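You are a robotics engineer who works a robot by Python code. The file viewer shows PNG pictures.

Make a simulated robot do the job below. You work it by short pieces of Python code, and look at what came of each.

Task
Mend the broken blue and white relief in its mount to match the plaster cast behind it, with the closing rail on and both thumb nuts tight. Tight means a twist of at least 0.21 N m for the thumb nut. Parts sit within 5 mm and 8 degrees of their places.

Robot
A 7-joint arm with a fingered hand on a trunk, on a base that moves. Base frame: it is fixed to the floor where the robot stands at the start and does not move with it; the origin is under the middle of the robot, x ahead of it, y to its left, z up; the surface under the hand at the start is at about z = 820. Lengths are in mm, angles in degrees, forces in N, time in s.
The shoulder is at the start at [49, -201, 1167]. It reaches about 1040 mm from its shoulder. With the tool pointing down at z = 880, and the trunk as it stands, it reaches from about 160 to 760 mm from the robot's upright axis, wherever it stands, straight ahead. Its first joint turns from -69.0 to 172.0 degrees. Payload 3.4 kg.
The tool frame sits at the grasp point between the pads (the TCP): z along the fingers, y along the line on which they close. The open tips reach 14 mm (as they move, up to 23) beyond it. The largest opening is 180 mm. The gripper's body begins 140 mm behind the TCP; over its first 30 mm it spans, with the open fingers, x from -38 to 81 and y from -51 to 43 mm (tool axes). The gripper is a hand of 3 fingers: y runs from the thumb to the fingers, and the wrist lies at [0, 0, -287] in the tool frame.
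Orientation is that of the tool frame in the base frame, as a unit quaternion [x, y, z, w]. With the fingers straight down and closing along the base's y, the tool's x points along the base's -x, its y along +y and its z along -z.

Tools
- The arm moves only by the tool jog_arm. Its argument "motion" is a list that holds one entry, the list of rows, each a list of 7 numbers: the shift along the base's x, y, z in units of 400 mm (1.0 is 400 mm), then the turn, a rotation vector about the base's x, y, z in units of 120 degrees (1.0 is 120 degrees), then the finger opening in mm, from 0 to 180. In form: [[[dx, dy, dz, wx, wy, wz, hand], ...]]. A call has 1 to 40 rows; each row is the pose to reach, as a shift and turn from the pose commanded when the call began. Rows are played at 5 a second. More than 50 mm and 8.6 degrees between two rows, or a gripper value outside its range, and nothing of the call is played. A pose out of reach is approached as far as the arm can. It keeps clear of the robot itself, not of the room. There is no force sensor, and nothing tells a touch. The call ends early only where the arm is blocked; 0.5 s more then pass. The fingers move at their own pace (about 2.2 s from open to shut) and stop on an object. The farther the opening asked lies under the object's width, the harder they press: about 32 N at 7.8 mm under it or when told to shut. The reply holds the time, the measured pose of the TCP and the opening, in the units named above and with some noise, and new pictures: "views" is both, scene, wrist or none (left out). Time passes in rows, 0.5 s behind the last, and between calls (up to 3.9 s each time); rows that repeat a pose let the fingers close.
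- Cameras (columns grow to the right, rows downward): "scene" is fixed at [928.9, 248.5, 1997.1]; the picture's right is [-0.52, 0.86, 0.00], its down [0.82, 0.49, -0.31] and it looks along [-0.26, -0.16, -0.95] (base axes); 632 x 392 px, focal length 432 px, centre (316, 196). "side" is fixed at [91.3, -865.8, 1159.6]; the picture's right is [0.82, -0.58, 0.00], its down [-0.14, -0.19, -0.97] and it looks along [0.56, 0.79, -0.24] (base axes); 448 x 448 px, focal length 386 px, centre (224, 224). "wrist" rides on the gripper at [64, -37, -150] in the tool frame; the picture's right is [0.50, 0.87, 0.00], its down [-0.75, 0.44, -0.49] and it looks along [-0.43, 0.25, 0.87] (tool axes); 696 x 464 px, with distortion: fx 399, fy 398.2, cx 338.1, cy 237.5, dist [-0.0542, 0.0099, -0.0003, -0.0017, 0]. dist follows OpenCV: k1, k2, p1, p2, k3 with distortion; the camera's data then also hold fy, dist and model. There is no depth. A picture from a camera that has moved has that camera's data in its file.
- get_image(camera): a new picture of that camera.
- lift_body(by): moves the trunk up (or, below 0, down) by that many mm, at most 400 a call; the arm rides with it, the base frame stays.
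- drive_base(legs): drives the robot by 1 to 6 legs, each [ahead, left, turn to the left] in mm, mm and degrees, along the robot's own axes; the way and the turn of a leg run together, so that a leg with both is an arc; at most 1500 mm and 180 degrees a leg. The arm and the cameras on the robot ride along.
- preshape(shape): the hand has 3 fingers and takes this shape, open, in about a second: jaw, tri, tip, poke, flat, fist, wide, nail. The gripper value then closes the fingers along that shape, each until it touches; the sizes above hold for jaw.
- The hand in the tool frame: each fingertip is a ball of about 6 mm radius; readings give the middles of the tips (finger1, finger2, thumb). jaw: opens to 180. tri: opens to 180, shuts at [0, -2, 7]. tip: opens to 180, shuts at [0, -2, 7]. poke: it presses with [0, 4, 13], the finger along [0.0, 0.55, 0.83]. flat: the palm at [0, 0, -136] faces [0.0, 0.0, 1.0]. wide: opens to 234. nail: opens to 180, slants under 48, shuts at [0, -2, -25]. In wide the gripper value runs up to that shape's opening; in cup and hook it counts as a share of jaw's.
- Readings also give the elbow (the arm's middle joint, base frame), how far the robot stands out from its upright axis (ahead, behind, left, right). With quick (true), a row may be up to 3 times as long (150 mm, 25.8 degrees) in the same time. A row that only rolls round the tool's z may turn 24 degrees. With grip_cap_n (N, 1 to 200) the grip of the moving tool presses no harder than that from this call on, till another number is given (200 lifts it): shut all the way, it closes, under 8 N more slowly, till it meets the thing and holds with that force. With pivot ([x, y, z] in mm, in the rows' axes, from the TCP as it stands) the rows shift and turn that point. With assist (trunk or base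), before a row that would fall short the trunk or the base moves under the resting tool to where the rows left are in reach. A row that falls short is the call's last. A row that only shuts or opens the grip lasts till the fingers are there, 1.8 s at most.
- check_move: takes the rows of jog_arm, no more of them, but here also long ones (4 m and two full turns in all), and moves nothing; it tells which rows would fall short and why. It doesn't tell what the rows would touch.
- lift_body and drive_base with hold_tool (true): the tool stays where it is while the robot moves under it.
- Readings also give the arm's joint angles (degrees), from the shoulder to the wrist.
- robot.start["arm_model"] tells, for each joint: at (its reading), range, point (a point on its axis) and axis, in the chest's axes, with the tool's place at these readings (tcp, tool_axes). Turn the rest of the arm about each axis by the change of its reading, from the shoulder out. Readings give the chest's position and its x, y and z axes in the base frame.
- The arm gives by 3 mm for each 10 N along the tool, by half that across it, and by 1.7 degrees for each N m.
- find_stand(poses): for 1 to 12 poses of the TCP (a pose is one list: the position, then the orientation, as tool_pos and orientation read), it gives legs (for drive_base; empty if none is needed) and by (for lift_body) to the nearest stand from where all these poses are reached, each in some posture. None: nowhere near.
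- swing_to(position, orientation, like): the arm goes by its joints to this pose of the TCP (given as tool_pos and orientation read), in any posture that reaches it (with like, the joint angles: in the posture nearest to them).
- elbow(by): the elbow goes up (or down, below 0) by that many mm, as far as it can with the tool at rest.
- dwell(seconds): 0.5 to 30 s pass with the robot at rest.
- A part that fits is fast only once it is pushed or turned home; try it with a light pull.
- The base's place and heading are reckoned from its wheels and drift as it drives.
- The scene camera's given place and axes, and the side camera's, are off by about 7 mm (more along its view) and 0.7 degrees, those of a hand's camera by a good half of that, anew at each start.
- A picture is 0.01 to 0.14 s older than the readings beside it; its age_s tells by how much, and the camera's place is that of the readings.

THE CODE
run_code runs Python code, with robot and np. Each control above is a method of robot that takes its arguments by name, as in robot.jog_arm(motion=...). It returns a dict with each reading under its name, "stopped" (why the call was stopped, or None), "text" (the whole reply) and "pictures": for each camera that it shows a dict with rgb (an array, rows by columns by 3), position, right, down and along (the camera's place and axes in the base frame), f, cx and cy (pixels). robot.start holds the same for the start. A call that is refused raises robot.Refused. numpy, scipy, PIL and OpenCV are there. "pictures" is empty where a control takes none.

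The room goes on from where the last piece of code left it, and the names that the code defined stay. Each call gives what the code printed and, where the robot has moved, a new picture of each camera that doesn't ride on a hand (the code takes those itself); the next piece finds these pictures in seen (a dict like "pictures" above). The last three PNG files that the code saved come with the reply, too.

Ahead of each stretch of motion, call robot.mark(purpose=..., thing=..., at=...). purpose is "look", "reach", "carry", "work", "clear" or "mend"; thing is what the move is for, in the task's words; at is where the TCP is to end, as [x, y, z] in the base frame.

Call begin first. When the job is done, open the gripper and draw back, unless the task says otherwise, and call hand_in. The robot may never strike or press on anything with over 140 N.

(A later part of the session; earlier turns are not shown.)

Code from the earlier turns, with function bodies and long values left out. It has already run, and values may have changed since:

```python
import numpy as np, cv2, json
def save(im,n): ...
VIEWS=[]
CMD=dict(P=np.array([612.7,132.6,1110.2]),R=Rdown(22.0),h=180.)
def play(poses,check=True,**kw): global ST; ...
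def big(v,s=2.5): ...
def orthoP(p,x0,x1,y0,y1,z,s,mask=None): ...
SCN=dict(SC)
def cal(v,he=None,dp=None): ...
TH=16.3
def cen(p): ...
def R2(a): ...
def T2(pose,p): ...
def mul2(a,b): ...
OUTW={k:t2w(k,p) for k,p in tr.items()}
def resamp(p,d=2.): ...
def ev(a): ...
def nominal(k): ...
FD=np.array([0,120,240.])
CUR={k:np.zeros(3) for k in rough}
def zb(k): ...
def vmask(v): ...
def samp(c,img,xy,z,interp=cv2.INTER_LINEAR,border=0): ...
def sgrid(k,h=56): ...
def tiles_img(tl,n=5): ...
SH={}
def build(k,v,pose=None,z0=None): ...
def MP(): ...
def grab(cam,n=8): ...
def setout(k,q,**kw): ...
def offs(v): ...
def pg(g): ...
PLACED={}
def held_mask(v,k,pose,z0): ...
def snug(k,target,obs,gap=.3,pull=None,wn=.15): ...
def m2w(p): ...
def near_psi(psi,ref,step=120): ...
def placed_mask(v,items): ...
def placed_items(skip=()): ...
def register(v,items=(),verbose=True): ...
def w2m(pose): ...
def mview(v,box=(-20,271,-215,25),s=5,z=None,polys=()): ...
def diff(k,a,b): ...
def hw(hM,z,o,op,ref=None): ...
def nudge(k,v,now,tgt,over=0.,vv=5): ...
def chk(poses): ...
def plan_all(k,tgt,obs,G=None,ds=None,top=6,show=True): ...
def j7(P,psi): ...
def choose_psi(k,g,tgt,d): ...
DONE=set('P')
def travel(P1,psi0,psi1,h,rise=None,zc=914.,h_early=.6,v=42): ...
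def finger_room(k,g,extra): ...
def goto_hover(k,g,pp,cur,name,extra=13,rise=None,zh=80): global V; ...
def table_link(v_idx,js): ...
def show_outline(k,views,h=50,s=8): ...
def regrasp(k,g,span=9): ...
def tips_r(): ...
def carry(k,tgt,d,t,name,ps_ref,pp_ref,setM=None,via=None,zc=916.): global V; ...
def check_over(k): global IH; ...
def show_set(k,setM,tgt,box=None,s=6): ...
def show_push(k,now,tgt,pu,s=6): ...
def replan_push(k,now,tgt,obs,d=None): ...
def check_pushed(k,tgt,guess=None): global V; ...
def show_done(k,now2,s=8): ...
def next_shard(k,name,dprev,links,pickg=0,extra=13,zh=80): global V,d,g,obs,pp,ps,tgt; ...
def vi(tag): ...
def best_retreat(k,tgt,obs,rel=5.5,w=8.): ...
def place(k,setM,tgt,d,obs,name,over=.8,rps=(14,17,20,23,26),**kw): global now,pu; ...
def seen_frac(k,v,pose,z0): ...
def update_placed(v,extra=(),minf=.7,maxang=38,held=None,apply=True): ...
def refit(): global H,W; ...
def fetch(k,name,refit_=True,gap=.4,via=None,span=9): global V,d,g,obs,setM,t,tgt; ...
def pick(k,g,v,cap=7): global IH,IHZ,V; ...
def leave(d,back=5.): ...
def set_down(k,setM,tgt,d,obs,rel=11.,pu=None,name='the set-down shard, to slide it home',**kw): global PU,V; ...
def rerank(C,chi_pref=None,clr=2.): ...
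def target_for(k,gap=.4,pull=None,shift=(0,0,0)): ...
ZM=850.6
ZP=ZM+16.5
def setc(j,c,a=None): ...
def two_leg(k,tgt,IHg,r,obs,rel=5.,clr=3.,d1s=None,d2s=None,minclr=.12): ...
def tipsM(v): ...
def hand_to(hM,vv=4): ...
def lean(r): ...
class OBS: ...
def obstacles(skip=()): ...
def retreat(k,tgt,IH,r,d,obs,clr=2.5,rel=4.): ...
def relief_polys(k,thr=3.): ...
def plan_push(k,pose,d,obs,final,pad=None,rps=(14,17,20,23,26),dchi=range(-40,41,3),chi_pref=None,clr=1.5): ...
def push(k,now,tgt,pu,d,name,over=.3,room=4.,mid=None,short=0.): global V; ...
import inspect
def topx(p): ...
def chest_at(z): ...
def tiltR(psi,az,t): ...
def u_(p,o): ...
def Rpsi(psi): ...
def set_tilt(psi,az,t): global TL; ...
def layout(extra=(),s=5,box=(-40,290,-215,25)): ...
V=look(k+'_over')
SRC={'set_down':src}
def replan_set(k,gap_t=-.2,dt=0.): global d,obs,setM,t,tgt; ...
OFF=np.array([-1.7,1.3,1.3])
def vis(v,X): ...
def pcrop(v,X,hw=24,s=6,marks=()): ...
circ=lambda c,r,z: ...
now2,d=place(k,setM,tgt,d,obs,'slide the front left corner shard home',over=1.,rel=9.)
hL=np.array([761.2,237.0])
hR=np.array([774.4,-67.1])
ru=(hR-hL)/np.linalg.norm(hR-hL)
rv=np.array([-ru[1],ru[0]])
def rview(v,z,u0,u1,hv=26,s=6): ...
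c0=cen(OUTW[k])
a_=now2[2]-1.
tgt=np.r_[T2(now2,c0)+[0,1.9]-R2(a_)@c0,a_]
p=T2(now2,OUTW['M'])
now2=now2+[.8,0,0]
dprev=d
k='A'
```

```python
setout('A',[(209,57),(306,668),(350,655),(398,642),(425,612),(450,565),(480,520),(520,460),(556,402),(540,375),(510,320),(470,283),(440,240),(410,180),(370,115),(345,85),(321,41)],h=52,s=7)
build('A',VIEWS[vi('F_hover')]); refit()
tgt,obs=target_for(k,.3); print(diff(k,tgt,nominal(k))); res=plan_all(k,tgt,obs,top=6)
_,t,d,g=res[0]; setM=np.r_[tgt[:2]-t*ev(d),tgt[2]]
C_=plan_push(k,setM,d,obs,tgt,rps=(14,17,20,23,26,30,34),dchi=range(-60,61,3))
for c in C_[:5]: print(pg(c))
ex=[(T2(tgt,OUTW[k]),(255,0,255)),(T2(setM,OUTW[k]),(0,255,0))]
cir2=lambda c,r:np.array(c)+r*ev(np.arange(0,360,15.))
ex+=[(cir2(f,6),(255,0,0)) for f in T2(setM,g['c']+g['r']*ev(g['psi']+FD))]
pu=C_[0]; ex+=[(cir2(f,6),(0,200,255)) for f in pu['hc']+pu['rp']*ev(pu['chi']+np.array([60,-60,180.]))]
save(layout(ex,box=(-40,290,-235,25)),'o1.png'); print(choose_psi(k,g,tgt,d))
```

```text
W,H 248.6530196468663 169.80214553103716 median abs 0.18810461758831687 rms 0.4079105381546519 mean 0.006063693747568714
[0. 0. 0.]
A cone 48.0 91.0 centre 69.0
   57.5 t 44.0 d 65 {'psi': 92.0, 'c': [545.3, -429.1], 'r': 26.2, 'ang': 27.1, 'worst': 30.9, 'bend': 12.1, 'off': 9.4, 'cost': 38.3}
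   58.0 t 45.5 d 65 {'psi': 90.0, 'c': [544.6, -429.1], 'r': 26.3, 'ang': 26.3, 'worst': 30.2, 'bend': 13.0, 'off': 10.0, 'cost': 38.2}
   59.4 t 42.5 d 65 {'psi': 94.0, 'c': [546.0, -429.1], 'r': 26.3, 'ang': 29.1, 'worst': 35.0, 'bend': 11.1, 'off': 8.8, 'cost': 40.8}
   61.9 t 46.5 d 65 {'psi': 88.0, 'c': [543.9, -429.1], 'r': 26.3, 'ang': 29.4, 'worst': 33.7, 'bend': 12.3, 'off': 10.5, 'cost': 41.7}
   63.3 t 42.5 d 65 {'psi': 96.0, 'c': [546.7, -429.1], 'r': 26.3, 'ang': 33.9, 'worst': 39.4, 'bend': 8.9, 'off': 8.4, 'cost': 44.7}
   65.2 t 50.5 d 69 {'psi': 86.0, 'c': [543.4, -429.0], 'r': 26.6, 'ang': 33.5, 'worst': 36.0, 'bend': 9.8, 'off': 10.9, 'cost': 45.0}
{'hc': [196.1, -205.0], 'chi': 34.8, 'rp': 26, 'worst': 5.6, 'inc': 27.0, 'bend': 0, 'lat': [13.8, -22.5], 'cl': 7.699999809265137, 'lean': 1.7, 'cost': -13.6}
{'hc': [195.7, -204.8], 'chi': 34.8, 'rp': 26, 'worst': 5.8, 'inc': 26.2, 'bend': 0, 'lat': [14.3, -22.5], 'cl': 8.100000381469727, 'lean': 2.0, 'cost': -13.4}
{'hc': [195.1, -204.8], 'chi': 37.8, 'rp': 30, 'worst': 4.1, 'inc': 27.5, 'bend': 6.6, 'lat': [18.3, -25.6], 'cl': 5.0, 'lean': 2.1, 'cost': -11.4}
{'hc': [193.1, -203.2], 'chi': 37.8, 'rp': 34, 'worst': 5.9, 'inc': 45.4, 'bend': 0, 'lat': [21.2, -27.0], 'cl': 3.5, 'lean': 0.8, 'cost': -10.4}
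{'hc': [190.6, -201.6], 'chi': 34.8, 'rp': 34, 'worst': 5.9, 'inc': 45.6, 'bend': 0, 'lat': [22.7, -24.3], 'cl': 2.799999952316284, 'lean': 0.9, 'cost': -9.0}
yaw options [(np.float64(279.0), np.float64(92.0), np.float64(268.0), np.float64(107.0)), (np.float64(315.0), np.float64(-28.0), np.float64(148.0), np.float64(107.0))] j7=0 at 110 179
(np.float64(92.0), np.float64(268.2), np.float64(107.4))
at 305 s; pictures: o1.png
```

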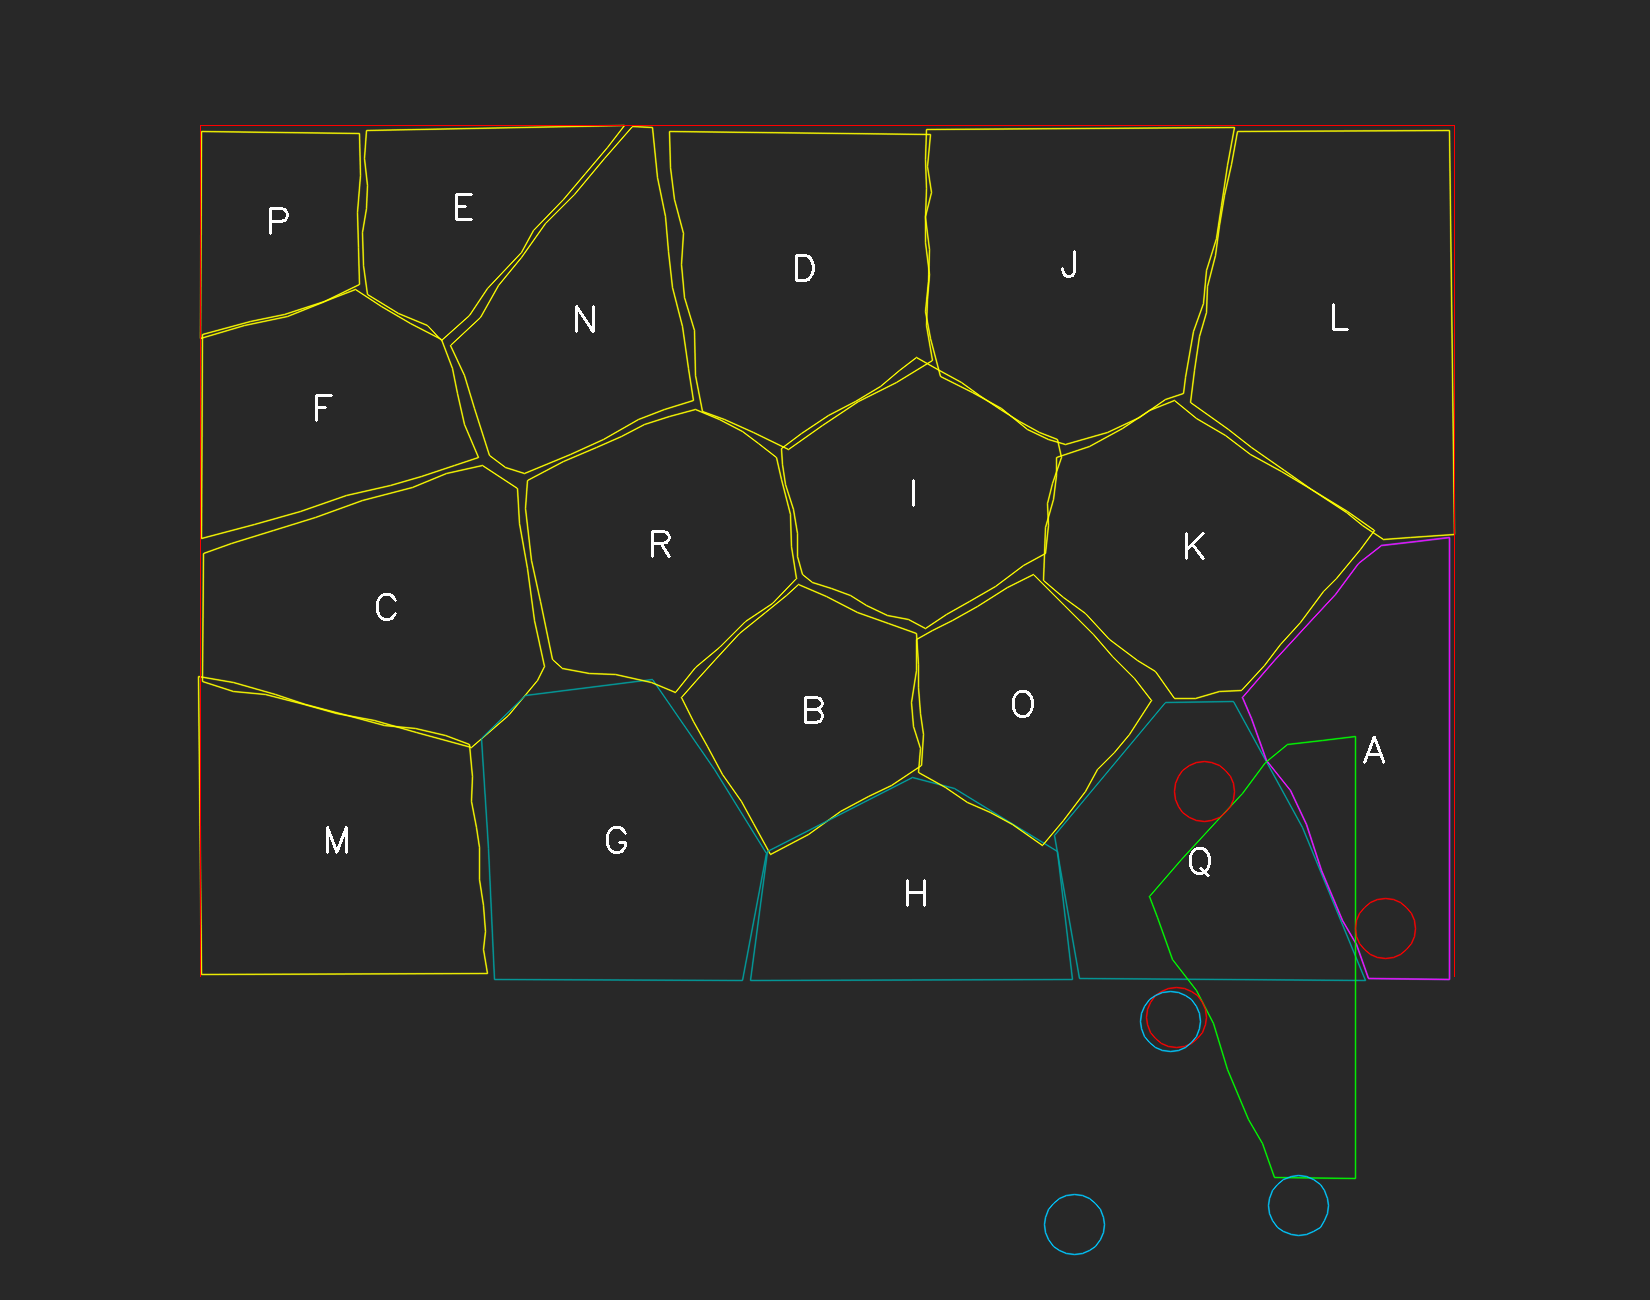

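```python
sd_=grab('side'); sc_=grab('scene')
save(cv2.resize(sd_['rgb'][270:448,270:448],None,fx=6,fy=6,interpolation=cv2.INTER_CUBIC),'o1.png')
im,_=orthoP(cal(dict(SCN,rgb=sc_['rgb'])),400,850,-800,-350,836,2); im=im.clip(0,255).astype(np.uint8).copy()
for x in range(450,850,50): cv2.putText(im,str(x),(2,int((850-x)*2)),0,.5,(255,255,0),1)
for y in range(-750,-350,50): cv2.putText(im,str(y),(int((-350-y)*2),14),0,.5,(255,255,0),1)
save(im,'o2.png'); save(big(VIEWS[vi('B_grip')],2),'o3.png')
```

```text
at 305 s; pictures: o1.png, o2.png, o3.png
```

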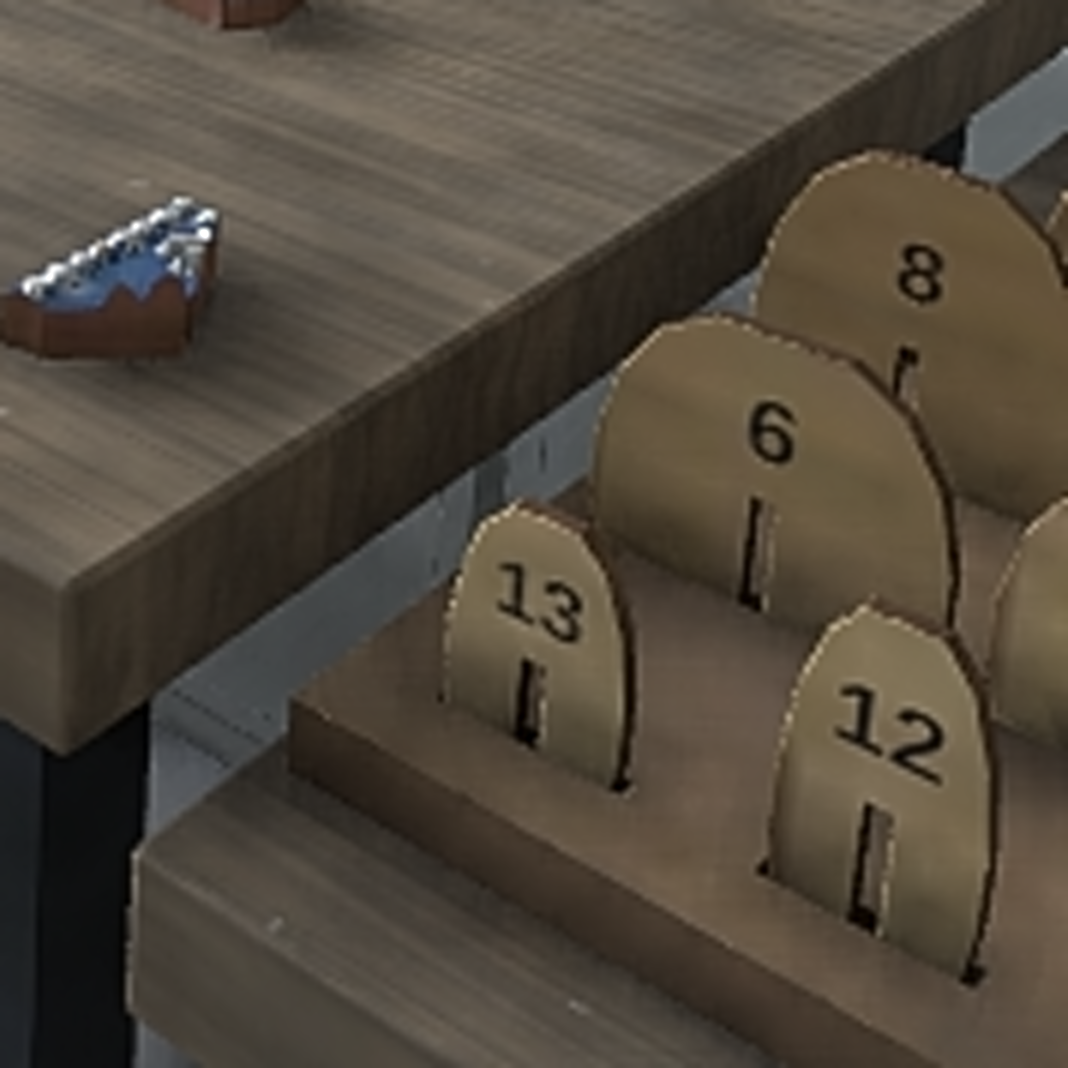

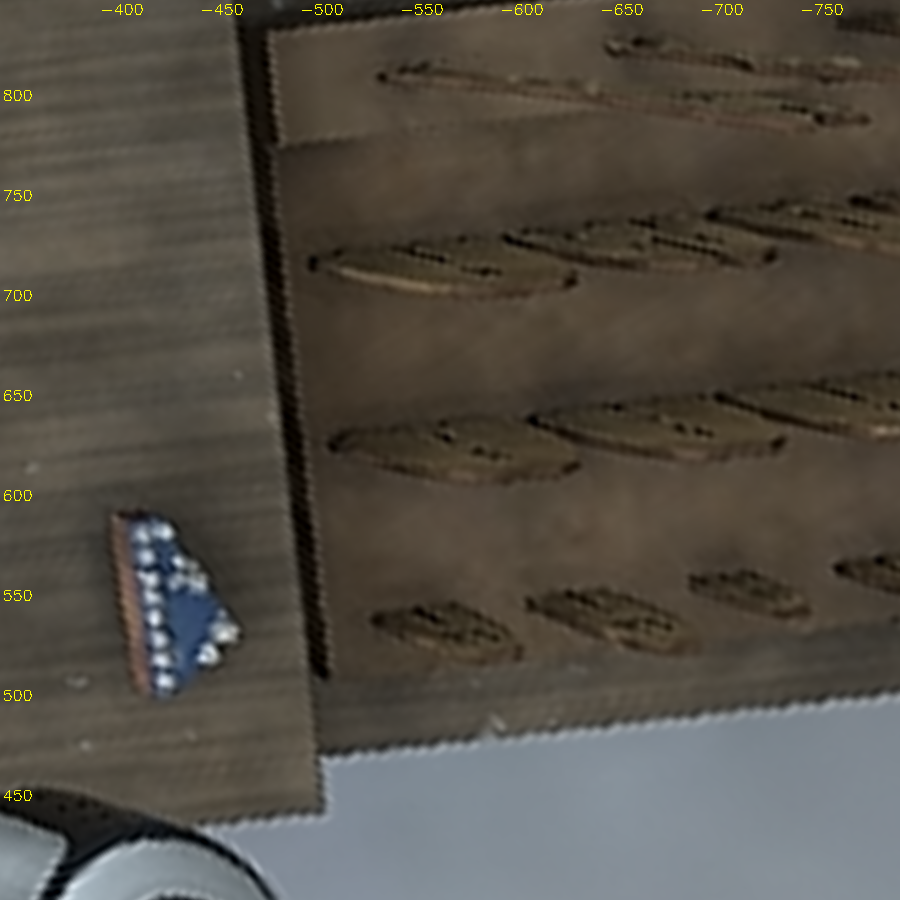

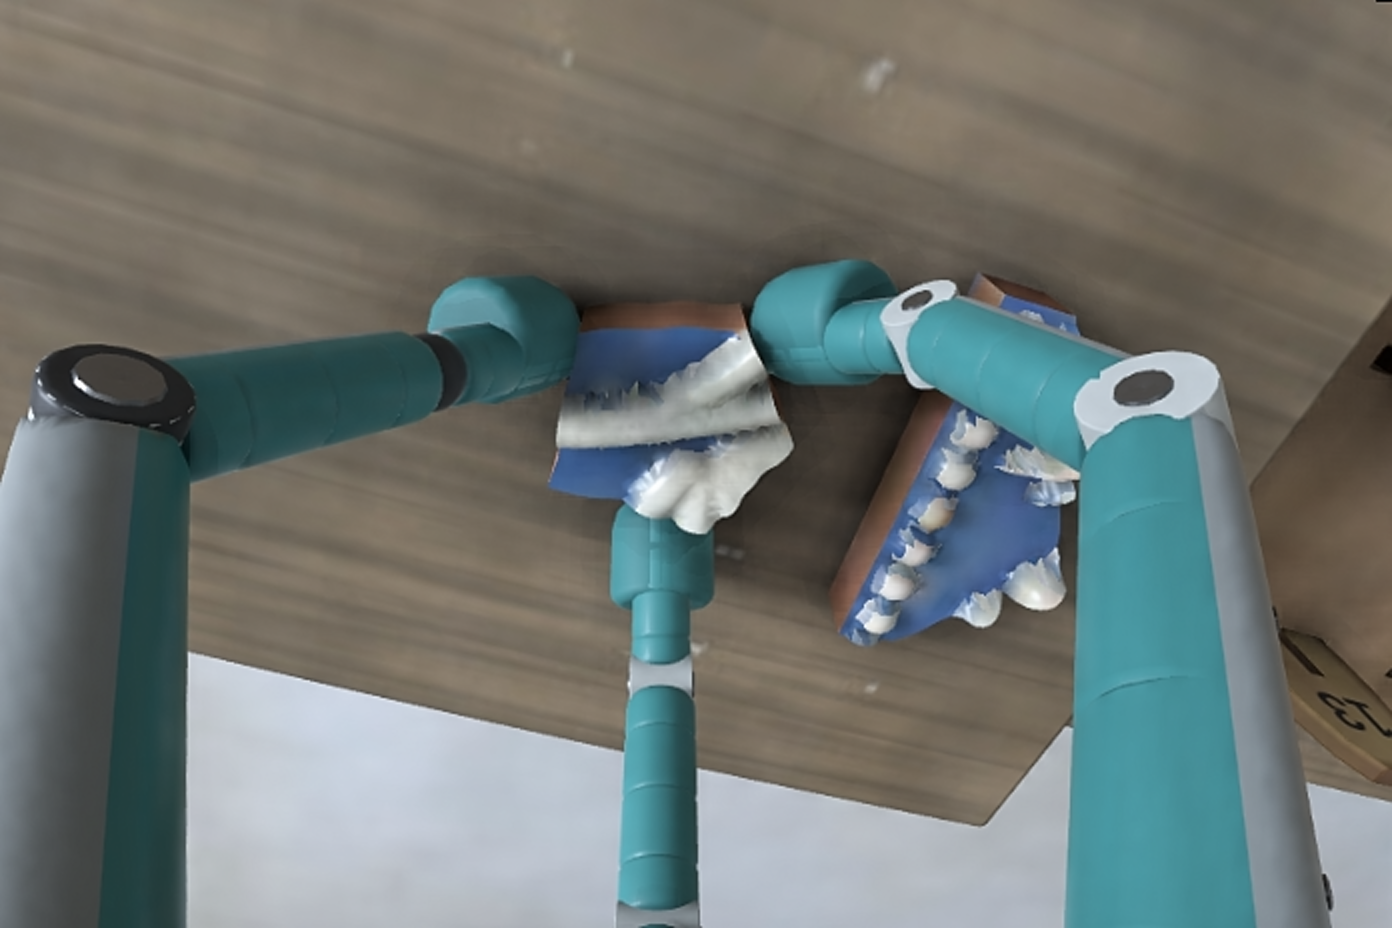

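```python
next_shard(k,'long shard of the right edge of the relief',dprev,(0,vi('C_hover'),vi('D_hover'),vi('F_hover'),vi('B_hover')))
save(show_outline(k,[V,VIEWS[vi('B_hover')]],h=52,s=7),'o1.png'); save(big(V,2),'o2.png')
```

```text
A cone 48.0 91.0 centre 69.0
   57.5 t 44.0 d 65 {'psi': 92.0, 'c': [545.3, -429.1], 'r': 26.2, 'ang': 27.1, 'worst': 30.9, 'bend': 12.1, 'off': 9.4, 'cost': 38.3}
   58.0 t 45.5 d 65 {'psi': 90.0, 'c': [544.6, -429.1], 'r': 26.3, 'ang': 26.3, 'worst': 30.2, 'bend': 13.0, 'off': 10.0, 'cost': 38.2}
   59.4 t 42.5 d 65 {'psi': 94.0, 'c': [546.0, -429.1], 'r': 26.3, 'ang': 29.1, 'worst': 35.0, 'bend': 11.1, 'off': 8.8, 'cost': 40.8}
   61.9 t 46.5 d 65 {'psi': 88.0, 'c': [543.9, -429.1], 'r': 26.3, 'ang': 29.4, 'worst': 33.7, 'bend': 12.3, 'off': 10.5, 'cost': 41.7}
yaw options [(np.float64(279.0), np.float64(92.0), np.float64(268.0), np.float64(107.0)), (np.float64(315.0), np.float64(-28.0), np.float64(148.0), np.float64(107.0))] j7=0 at 110 179
room [218.1  11.2]
t 309.9 rows 18 cmd [ 547.  -430.4  900.2] err [-2.3  2.1  1.4] [-0.2  0.   0. ] w 66.5 q [ 73 117 -88  90 -81  75  21] chest [103.8, 141.4, 1230.3] 
tips r [39.8 38.7 39.1]
table matches 83 dp [ 0.75  0.43 -0.03  0.04 -0.04 -0.02] offs [-1.05  3.38  1.41]
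A located: centre [ 553.   -422.54] ang -0.22 moved [0.62 0.37] -0.22 rms 0.238 seen 0.92
at 310 s; pictures: scene, side, o1.png, o2.png
```

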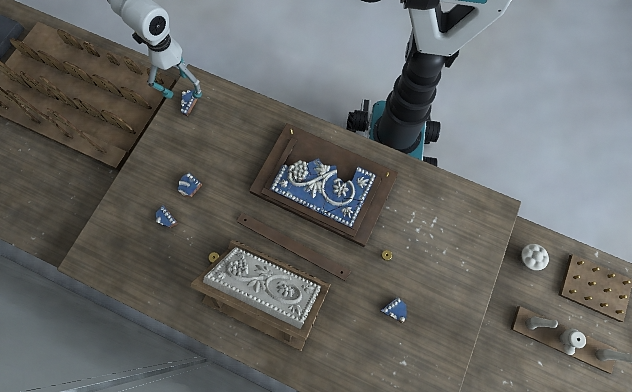

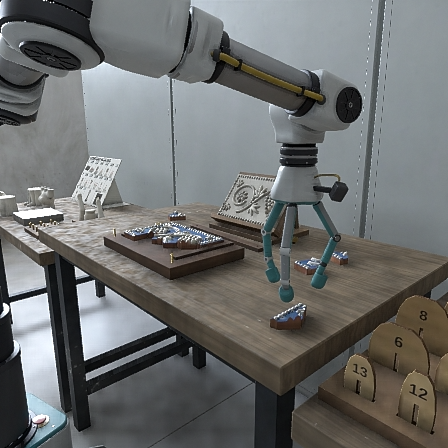

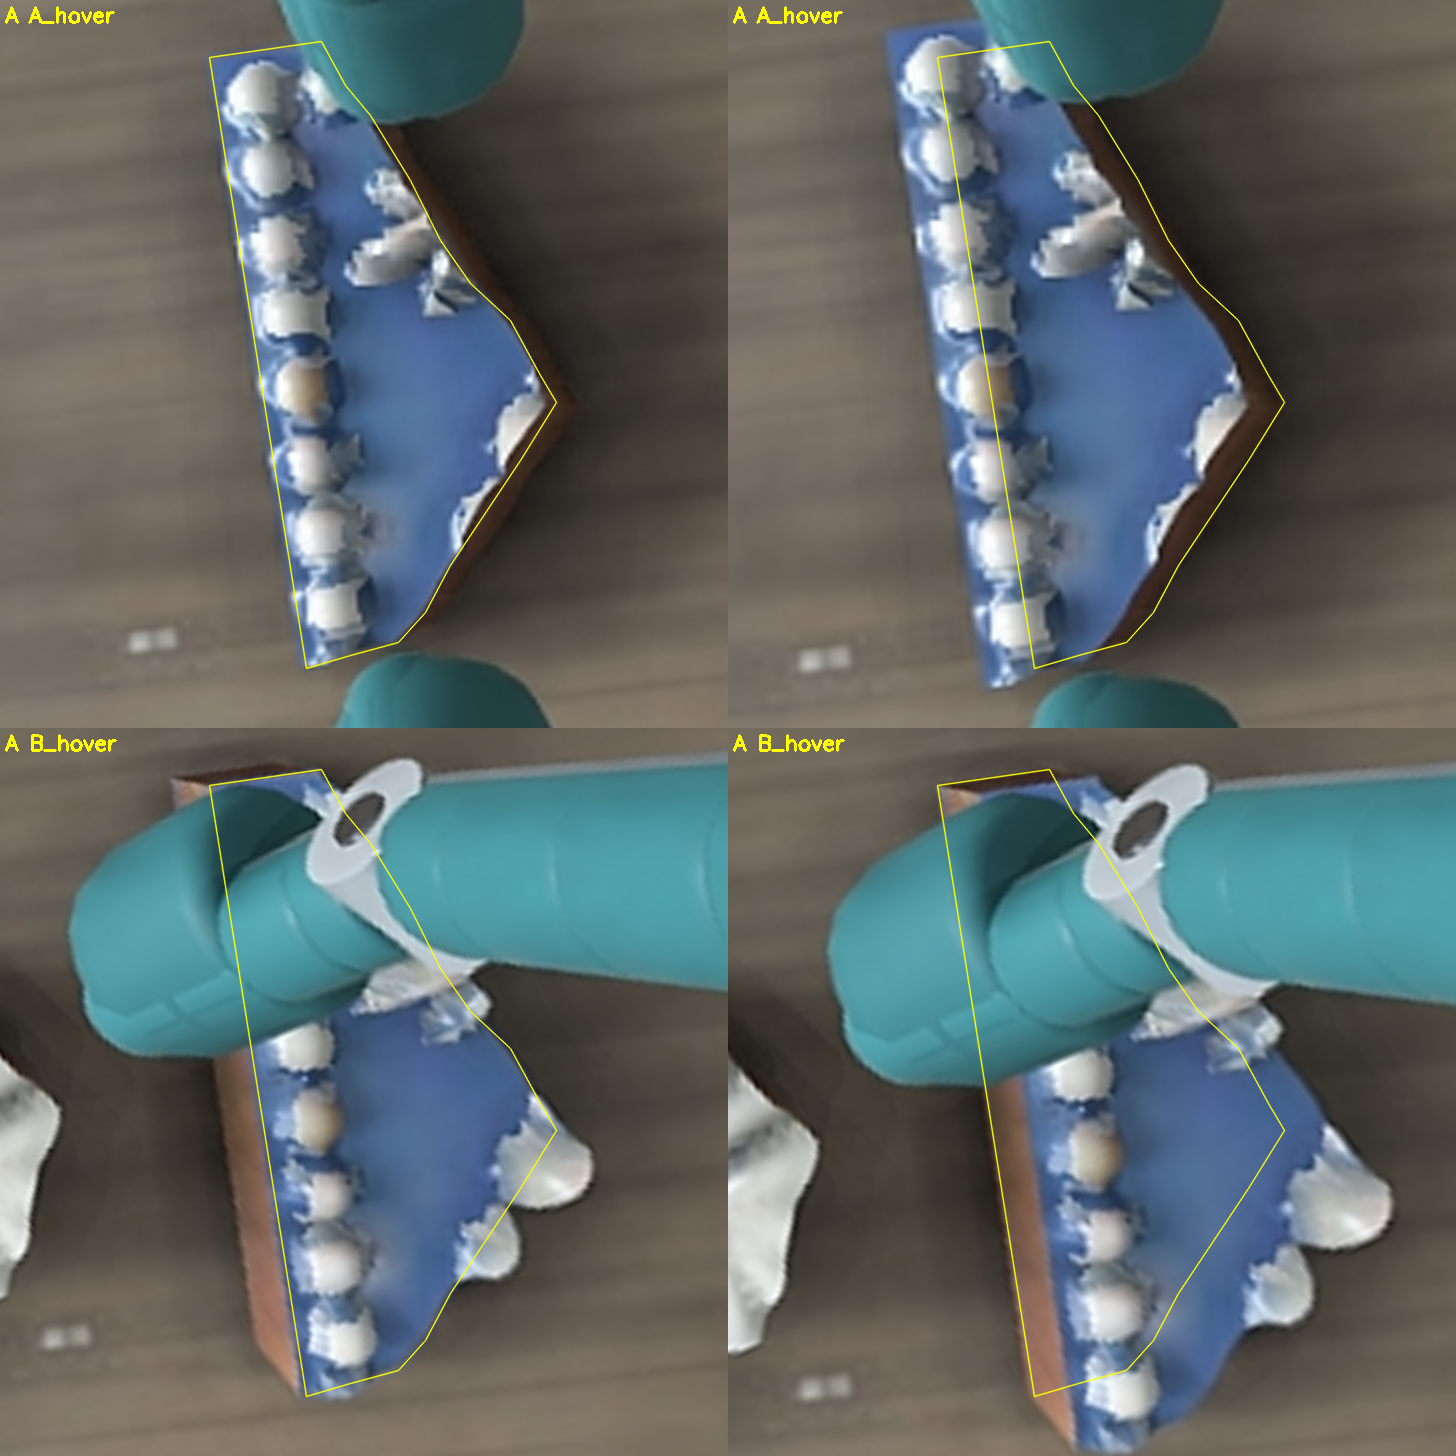

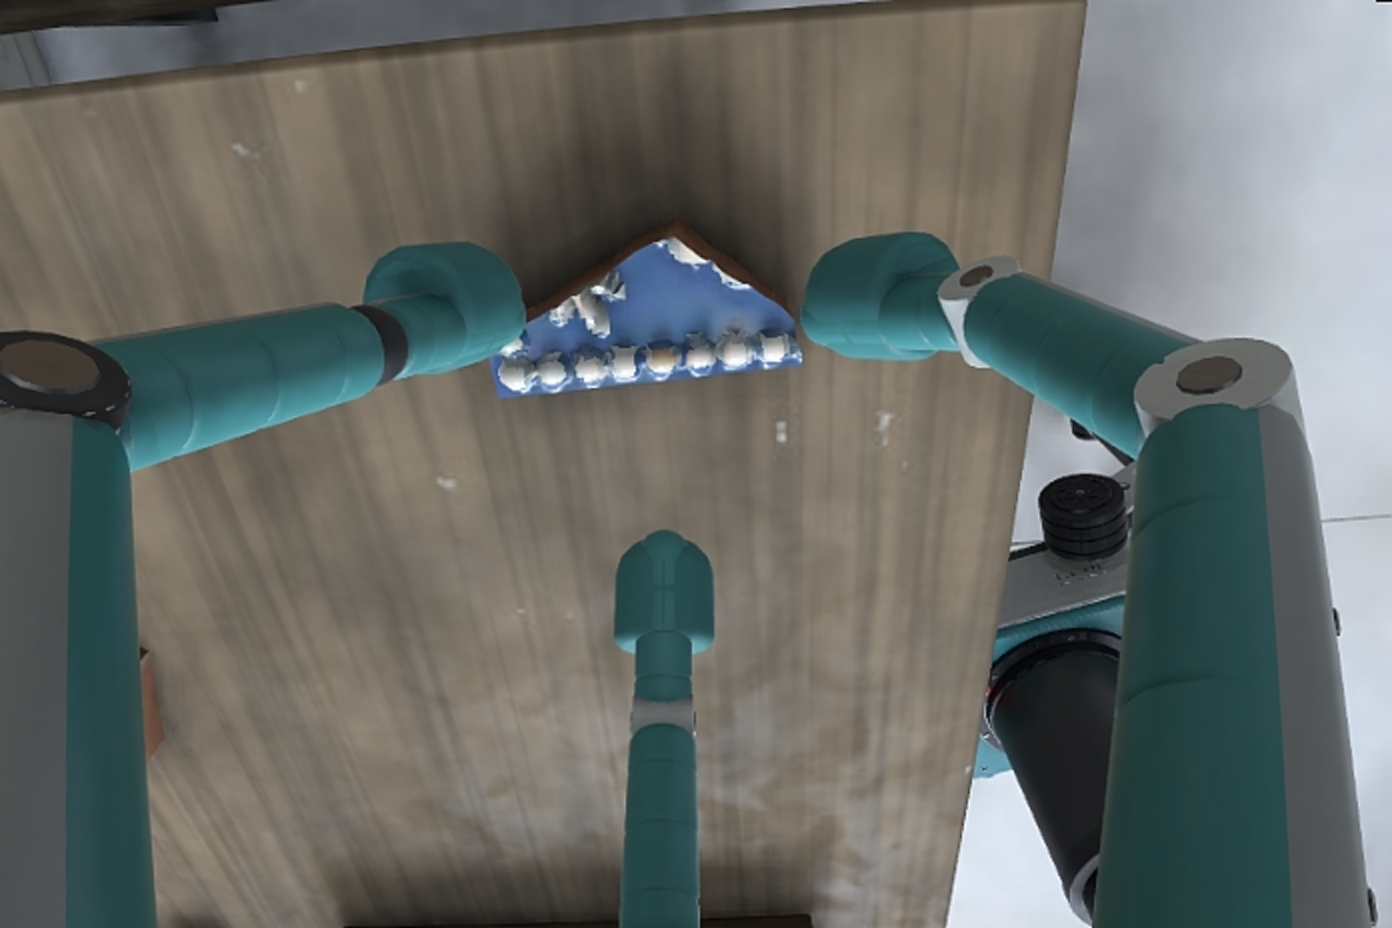

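```python
_build=build
def build(k,v,pose=None,z0=None):
    old=SH.get(k); _build(k,v,pose,z0)
    G_,c0,h=sgrid(k); Gw=T2(CUR[k] if pose is None else pose,G_); oc=samp(cal(v),vmask(v).astype(np.uint8),Gw,(zb(k) if z0 is None else z0)+TH,cv2.INTER_NEAREST)>0
    if old is not None and old['bl'].shape==SH[k]['bl'].shape and (oc&SH[k]['m']).any():
        print('patched',(oc&SH[k]['m']).sum())
        for n in('bl','hr'): SH[k][n]=np.where(oc,old[n],SH[k][n])
fetch(k,'long shard of the right edge of the relief',gap=.3,span=4)
```

```text
patched 1336
W,H 248.65301964796038 169.80214574807476 median abs 0.18810444389235392 rms 0.4079100133704955 mean 0.00607494311674668
target vs nominal [0. 0. 0.]
grasp {'psi': 91.0, 'c': [545.0, -429.1], 'r': 26.3, 'ang': 26.1, 'worst': 27.8, 'bend': 13.1, 'off': 9.7, 'cost': 36.7}
room [217.8  11.4]
t 312.6 rows 8 cmd [ 546.4 -431.1  837. ] err [-1.6  0.   0.4] [-0.2  0.1 -0.1] w 40.2 q [ 74 115 -97  88 -81  66  22] chest [103.4, 141.4, 1229.9] 
tips [[20.3, 11.4, 7.0], [-23.1, 12.7, 6.8], [0.5, -24.0, 6.3]] expected w 40.7
A located: centre [ 549.91 -422.34] ang -0.9 moved [-2.47  0.57] -0.9 rms 0.162 seen 0.83
grip height 16.5 tcp-plan [-1.8 -0.5]
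cone 48.0 91.0 [(60, np.float64(71.0)), (63, np.float64(48.5)), (66, np.float64(43.0)), (69, np.float64(45.0)), (72, np.float64(52.5)), (75, np.float64(56.0)), (78, np.float64(57.5))]
t 319.6 rows 31 cmd [510.6 -26.8 905.8] err [-0.8  2.1  1.1] [ 0.   0.2 -0.2] w 39.2 q [ 71  85 -72 130 -94  88 -81] chest [106.3, 143.7, 1226.2] 
reg n 30 ['Bout', 'OB2', 'OF', 'OR', 'Rin', 'Rout'] med 0.11 dp [ 0.88  0.53 -0.64 -0.06 -0.05  0.  ] offs [1.02 3.11 1.76] -0.13
A located: centre [504.35 -30.47] ang -184.72 moved [-0.17  0.11] -0.81 rms 0.172 seen 0.83
placed moved {'J': [-0.14, 0.28, 0.12], 'O': [-0.0, 0.6, 0.22]}
at 320 s; pictures: scene, side, o2.png, o1.png
```

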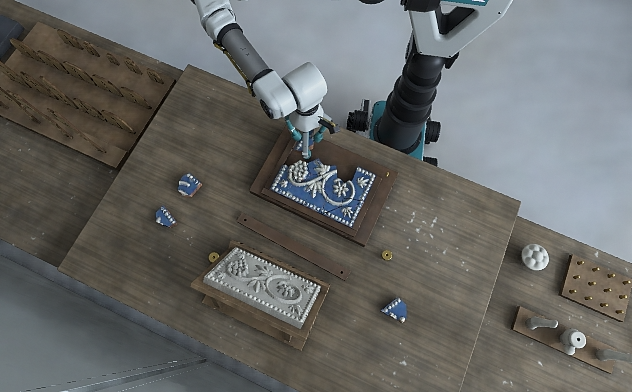

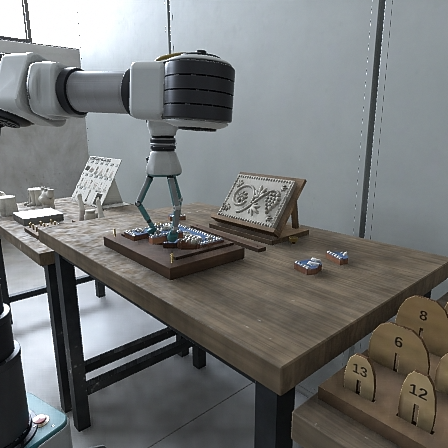

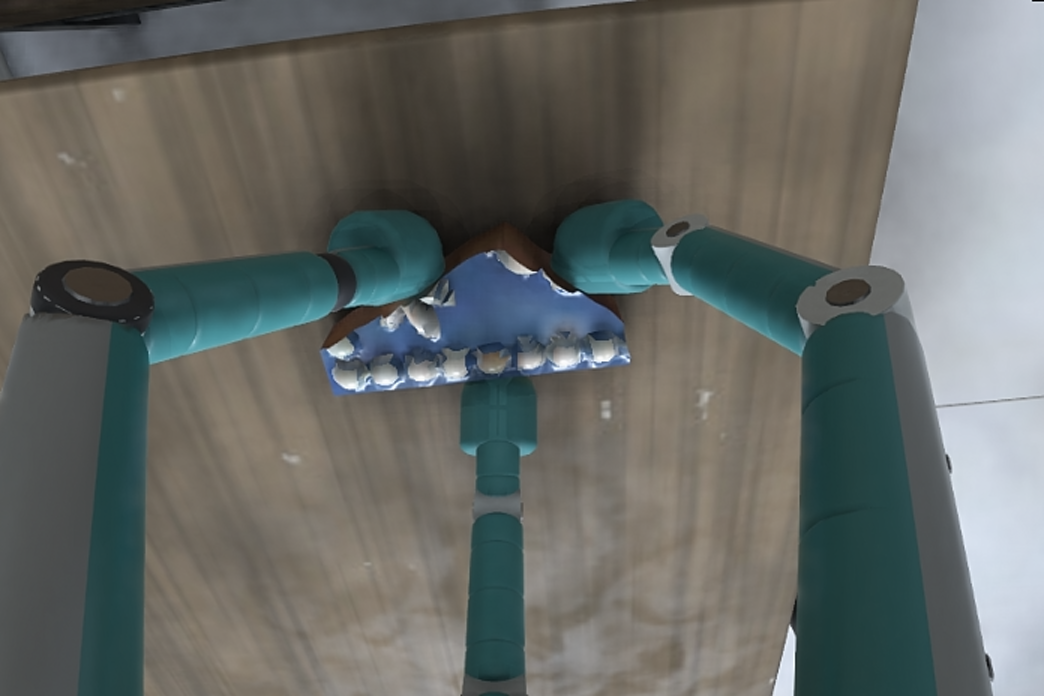

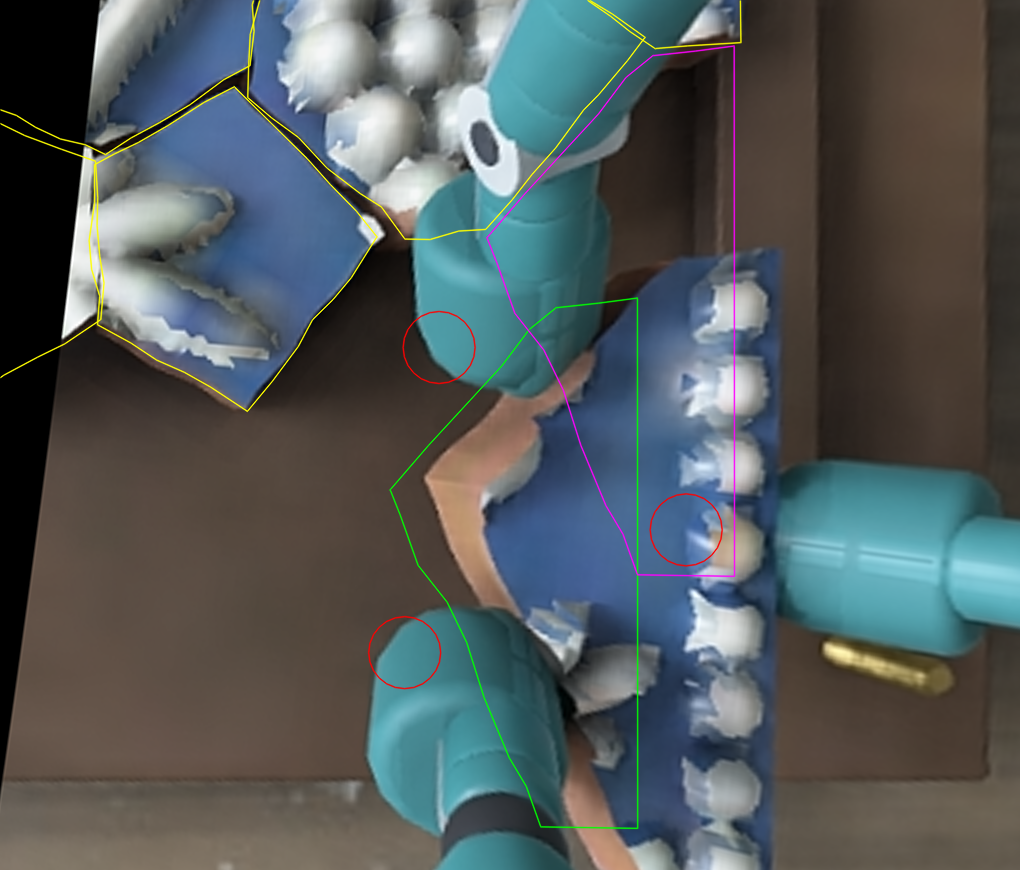

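```python
obs=obstacles(); tgt=nominal(k)+[.5,.8,0]; print(obs(resamp(T2(tgt,OUTW[k]),1.)).min())
setM=np.r_[nominal(k)[:2]-44*ev(66),tgt[2]]; dv=diff(k,tgt,setM); d=np.degrees(np.arctan2(dv[1],dv[0]))
C_=plan_push(k,setM,d,obs,tgt,rps=(23,26,28,30,32),dchi=range(-60,61,2))
for c in C_[:8]: print(pg(c),(c['hc']+c['rp']*ev(c['chi']-60)).round(1))
print(T2(setM,OUTW[k])[[0,-1,1,-2]].round(1))
```

```text
-0.39817032
{'hc': [197.2, -205.6], 'chi': 35.8, 'rp': 26, 'worst': 4.0, 'inc': 28.0, 'bend': 0, 'lat': [14.1, -22.2], 'cl': 6.400000095367432, 'lean': 2.0, 'cost': -14.8} [ 221.  -216.2]
{'hc': [195.9, -204.9], 'chi': 35.8, 'rp': 28, 'worst': 3.2, 'inc': 27.7, 'bend': 3.1, 'lat': [16.7, -22.7], 'cl': 6.099999904632568, 'lean': 2.2, 'cost': -14.0} [ 221.4 -216.4]
{'hc': [197.7, -205.8], 'chi': 35.8, 'rp': 26, 'worst': 6.7, 'inc': 28.9, 'bend': 0.3, 'lat': [13.6, -22.7], 'cl': 6.099999904632568, 'lean': 1.6, 'cost': -12.1} [ 221.4 -216.4]
{'hc': [196.2, -205.4], 'chi': 37.8, 'rp': 30, 'worst': 3.7, 'inc': 28.5, 'bend': 6.6, 'lat': [18.1, -25.0], 'cl': 4.0, 'lean': 2.0, 'cost': -11.7} [ 224.  -216.7]
{'hc': [197.6, -205.9], 'chi': 37.8, 'rp': 28, 'worst': 7.2, 'inc': 28.0, 'bend': 0, 'lat': [15.4, -25.0], 'cl': 4.199999809265137, 'lean': 1.9, 'cost': -11.7} [ 223.6 -216.4]
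{'hc': [195.4, -204.7], 'chi': 35.8, 'rp': 28, 'worst': 5.4, 'inc': 26.3, 'bend': 6.1, 'lat': [17.2, -22.2], 'cl': 6.400000095367432, 'lean': 2.4, 'cost': -10.4} [ 221.  -216.2]
{'hc': [195.8, -205.2], 'chi': 37.8, 'rp': 30, 'worst': 5.1, 'inc': 28.9, 'bend': 6.6, 'lat': [18.5, -25.0], 'cl': 4.199999809265137, 'lean': 2.2, 'cost': -10.0} [ 223.5 -216.5]
{'hc': [199.4, -206.8], 'chi': 39.8, 'rp': 28, 'worst': 5.1, 'inc': 27.2, 'bend': 0, 'lat': [14.5, -26.8], 'cl': 2.5, 'lean': 1.7, 'cost': -9.7} [ 225.7 -216.5]
[[ 231.9 -211. ]
 [ 215.7 -210.8]
 [ 231.8 -122.6]
 [ 213.3 -204. ]]
at 320 s; pictures: none, as the robot has not moved
```

```python
now=set_down(k,setM,tgt,d,obs,rel=9.5,pu=C_[4],name='the set-down long edge shard, to slide it home')
dv=diff(k,tgt,now); d=np.degrees(np.arctan2(dv[1],dv[0]))
C2_=plan_push(k,now,d,obs,tgt,rps=(28,),dchi=PU['chi']-d+np.arange(-4,4.1,1))
fr=T2(now,OUTW[k])[[0,-1]]; print(fr.round(1))
for c in C2_[:8]: print(pg(c),(c['hc']+c['rp']*ev(c['chi']-60)).round(1))
pu=min(C2_[:12],key=lambda c:c['cost']+1.5*abs((c['hc']+c['rp']*ev(c['chi']-60))[0]-fr[:,0].mean())); print(pg(pu))
save(show_push(k,now,tgt,pu),'o2.png')
```

```text
push {'hc': [197.6, -205.9], 'chi': 37.8, 'rp': 28, 'worst': 7.2, 'inc': 28.0, 'bend': 0, 'lat': [15.4, -25.0], 'cl': 4.199999809265137, 'lean': 1.9, 'cost': -11.7}
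t 321.8 rows 7 cmd [509.6 -26.7 865. ] err [-3.5 -0.6 -1.2] [ 0.1  0.5 -0.2] w 48.2 q [ 66  85 -75 129 -99  83 -82] chest [106.1, 144.0, 1226.2] 
t 323.7 rows 7 cmd [455.  -16.2 902.8] err [-2.   3.  -0.2] [ 0.  -0.1 -0.1] w 43.3 q [ 68  86 -71 139 -96  88 -58] chest [106.0, 143.9, 1226.2] 
tips r [28.8 28.6 28.4]
reg n 30 ['OF', 'OR', 'Rend', 'Rin', 'Rout'] med 0.14 dp [ 1.03  0.11  0.37 -0.03 -0.06  0.01] offs [0.14 3.51 1.77] -0.07
A located: centre [501.29 -32.54] ang 175.78 moved [-2.18 -2.06] -0.44 rms 0.204 seen 0.49
vs plan [ 1.86 -2.36 -0.44] seen 0.53
to go [17.47 42.18  0.22]
[[ 232.6 -212.2]
 [ 216.5 -211.9]]
{'hc': [196.6, -206.0], 'chi': 35.8, 'rp': 28, 'worst': 3.5, 'inc': 28.6, 'bend': 3.1, 'lat': [17.1, -21.4], 'cl': 6.0, 'lean': 2.2, 'cost': -13.5} [ 222.2 -217.5]
{'hc': [198.0, -206.7], 'chi': 36.8, 'rp': 28, 'worst': 6.3, 'inc': 28.8, 'bend': 0, 'lat': [16.2, -22.8], 'cl': 4.800000190734863, 'lean': 1.9, 'cost': -12.4} [ 223.7 -217.7]
{'hc': [197.5, -206.4], 'chi': 36.8, 'rp': 28, 'worst': 6.1, 'inc': 29.6, 'bend': 0, 'lat': [16.7, -22.8], 'cl': 5.0, 'lean': 2.1, 'cost': -12.3} [ 223.3 -217.4]
{'hc': [199.8, -207.6], 'chi': 38.8, 'rp': 28, 'worst': 6.0, 'inc': 29.8, 'bend': 0, 'lat': [14.9, -25.1], 'cl': 2.9000000953674316, 'lean': 1.6, 'cost': -12.2} [ 225.9 -217.7]
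{'hc': [198.4, -206.9], 'chi': 37.8, 'rp': 28, 'worst': 7.0, 'inc': 29.0, 'bend': 0, 'lat': [16.2, -23.7], 'cl': 4.099999904632568, 'lean': 2.0, 'cost': -11.5} [ 224.3 -217.5]
{'hc': [198.8, -207.2], 'chi': 37.8, 'rp': 28, 'worst': 7.3, 'inc': 30.7, 'bend': 0, 'lat': [15.8, -24.1], 'cl': 3.9000000953674316, 'lean': 1.8, 'cost': -11.2} [ 224.8 -217.8]
{'hc': [195.7, -205.6], 'chi': 34.8, 'rp': 28, 'worst': 6.7, 'inc': 28.4, 'bend': 6.1, 'lat': [17.5, -20.4], 'cl': 7.099999904632568, 'lean': 2.3, 'cost': -8.7} [ 221.  -217.5]
{'hc': [195.3, -205.3], 'chi': 34.8, 'rp': 28, 'worst': 7.1, 'inc': 29.7, 'bend': 6.6, 'lat': [18.0, -20.0], 'cl': 7.400000095367432, 'lean': 2.4, 'cost': -7.7} [ 220.6 -217.2]
{'hc': [198.4, -206.9], 'chi': 37.8, 'rp': 28, 'worst': 7.0, 'inc': 29.0, 'bend': 0, 'lat': [16.2, -23.7], 'cl': 4.099999904632568, 'lean': 2.0, 'cost': -11.5}
at 324 s; pictures: scene, side, o2.png
```

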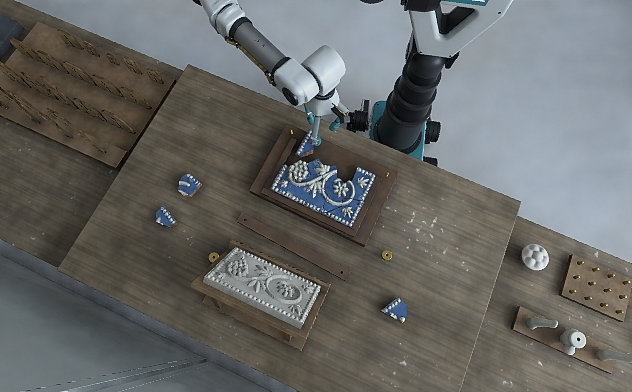

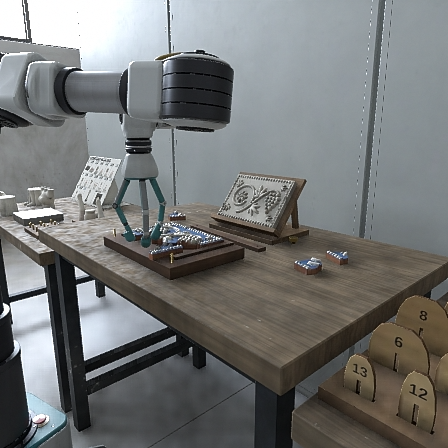

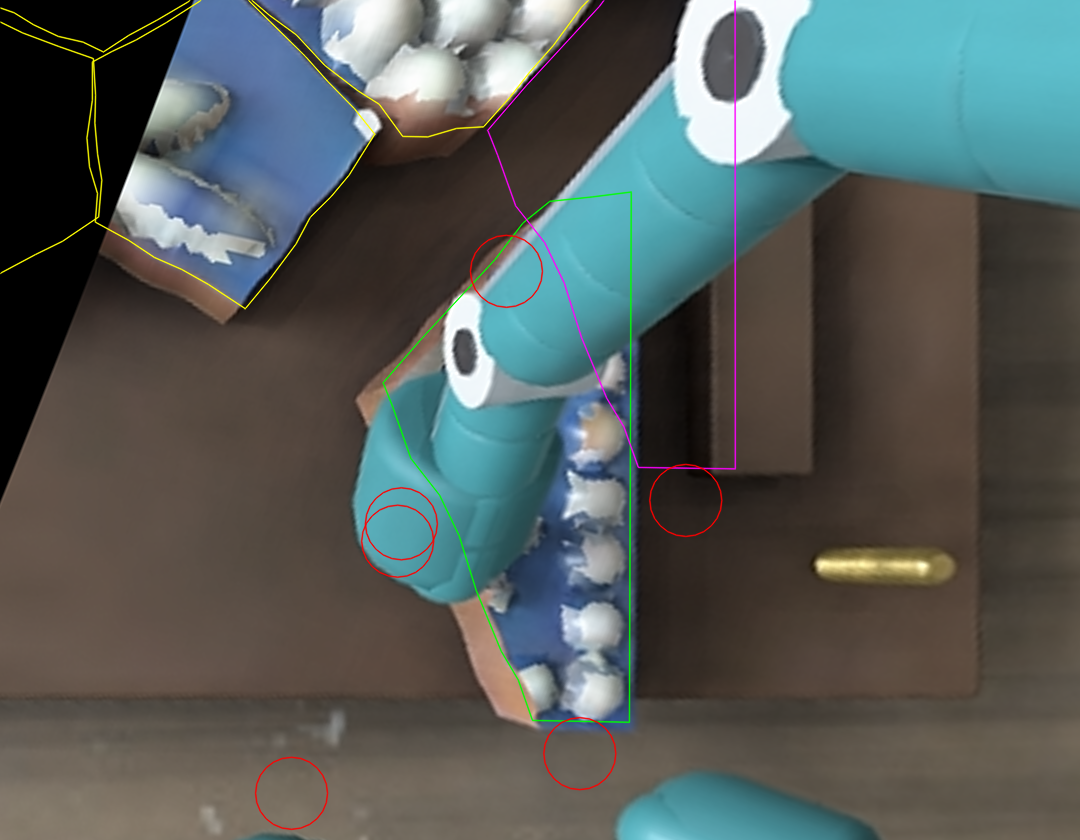

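```python
def offs_b(v):
    o,op=offs(v); return np.r_[.4*o[:2]+.6*OFF[:2],.6*o[2]+.4*OFF[2]],op
OFF=np.array([-1.8,1.5,1.1])
SRC['set_down']=SRC['set_down'].replace("o,op=offs(V)","o,op=offs_b(V)"); exec(SRC['set_down'])
SRC['push']=inspect.getsource(push).replace("o,op=offs(V)","o,op=offs_b(V)"); exec(SRC['push'])
sh=np.array([.9,-1.2]); now=now+np.r_[sh,0]; pu=dict(pu,hc=pu['hc']+sh); dv=diff(k,tgt,now); d=np.degrees(np.arctan2(dv[1],dv[0])); print(dv,d)
now2=push(k,now,tgt,pu,d,'slide the long edge shard home',over=.3); save(show_done(k,now2),'o1.png')
update_placed(V,extra=[(k,mul2(MP(),now2),ZM)]); p=T2(now2,OUTW[k]); print(p[np.argsort(p[:,1])[:2]].round(1))
```

```text
[16.57 43.38  0.22] 69.09448013160795
start back 59 5.5 room 4.2
t 326.6 rows 12 cmd [505.6 -32.1 865.6] err [-2.2  1.3  0.4] [ 0.1 -0.1 -0.3] w 44.3 q [ 68  86 -77 130 -99  82 -67] chest [104.1, 144.1, 1229.1] 
reg n 33 ['OF', 'OR', 'Rout'] med 0.15 dp [ 1.66 -0.13  0.34 -0.06 -0.04  0.04] offs [-0.69  3.02  1.62] -0.29
A located: centre [546.47 -46.07] ang 175.76 moved [ 0.51 -0.99] -0.46 rms 0.199 seen 0.63
to go [-1.03 -0.42  0.46] gap -1.16 tips r [28.8 30.  28.4]
placed moved {'K': [-0.0, 0.2, -0.89], 'O': [-0.19, 0.32, -0.65]}
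[[ 250.9 -169.7]
 [ 234.8 -169.3]]
at 327 s; pictures: scene, side, o1.png
```

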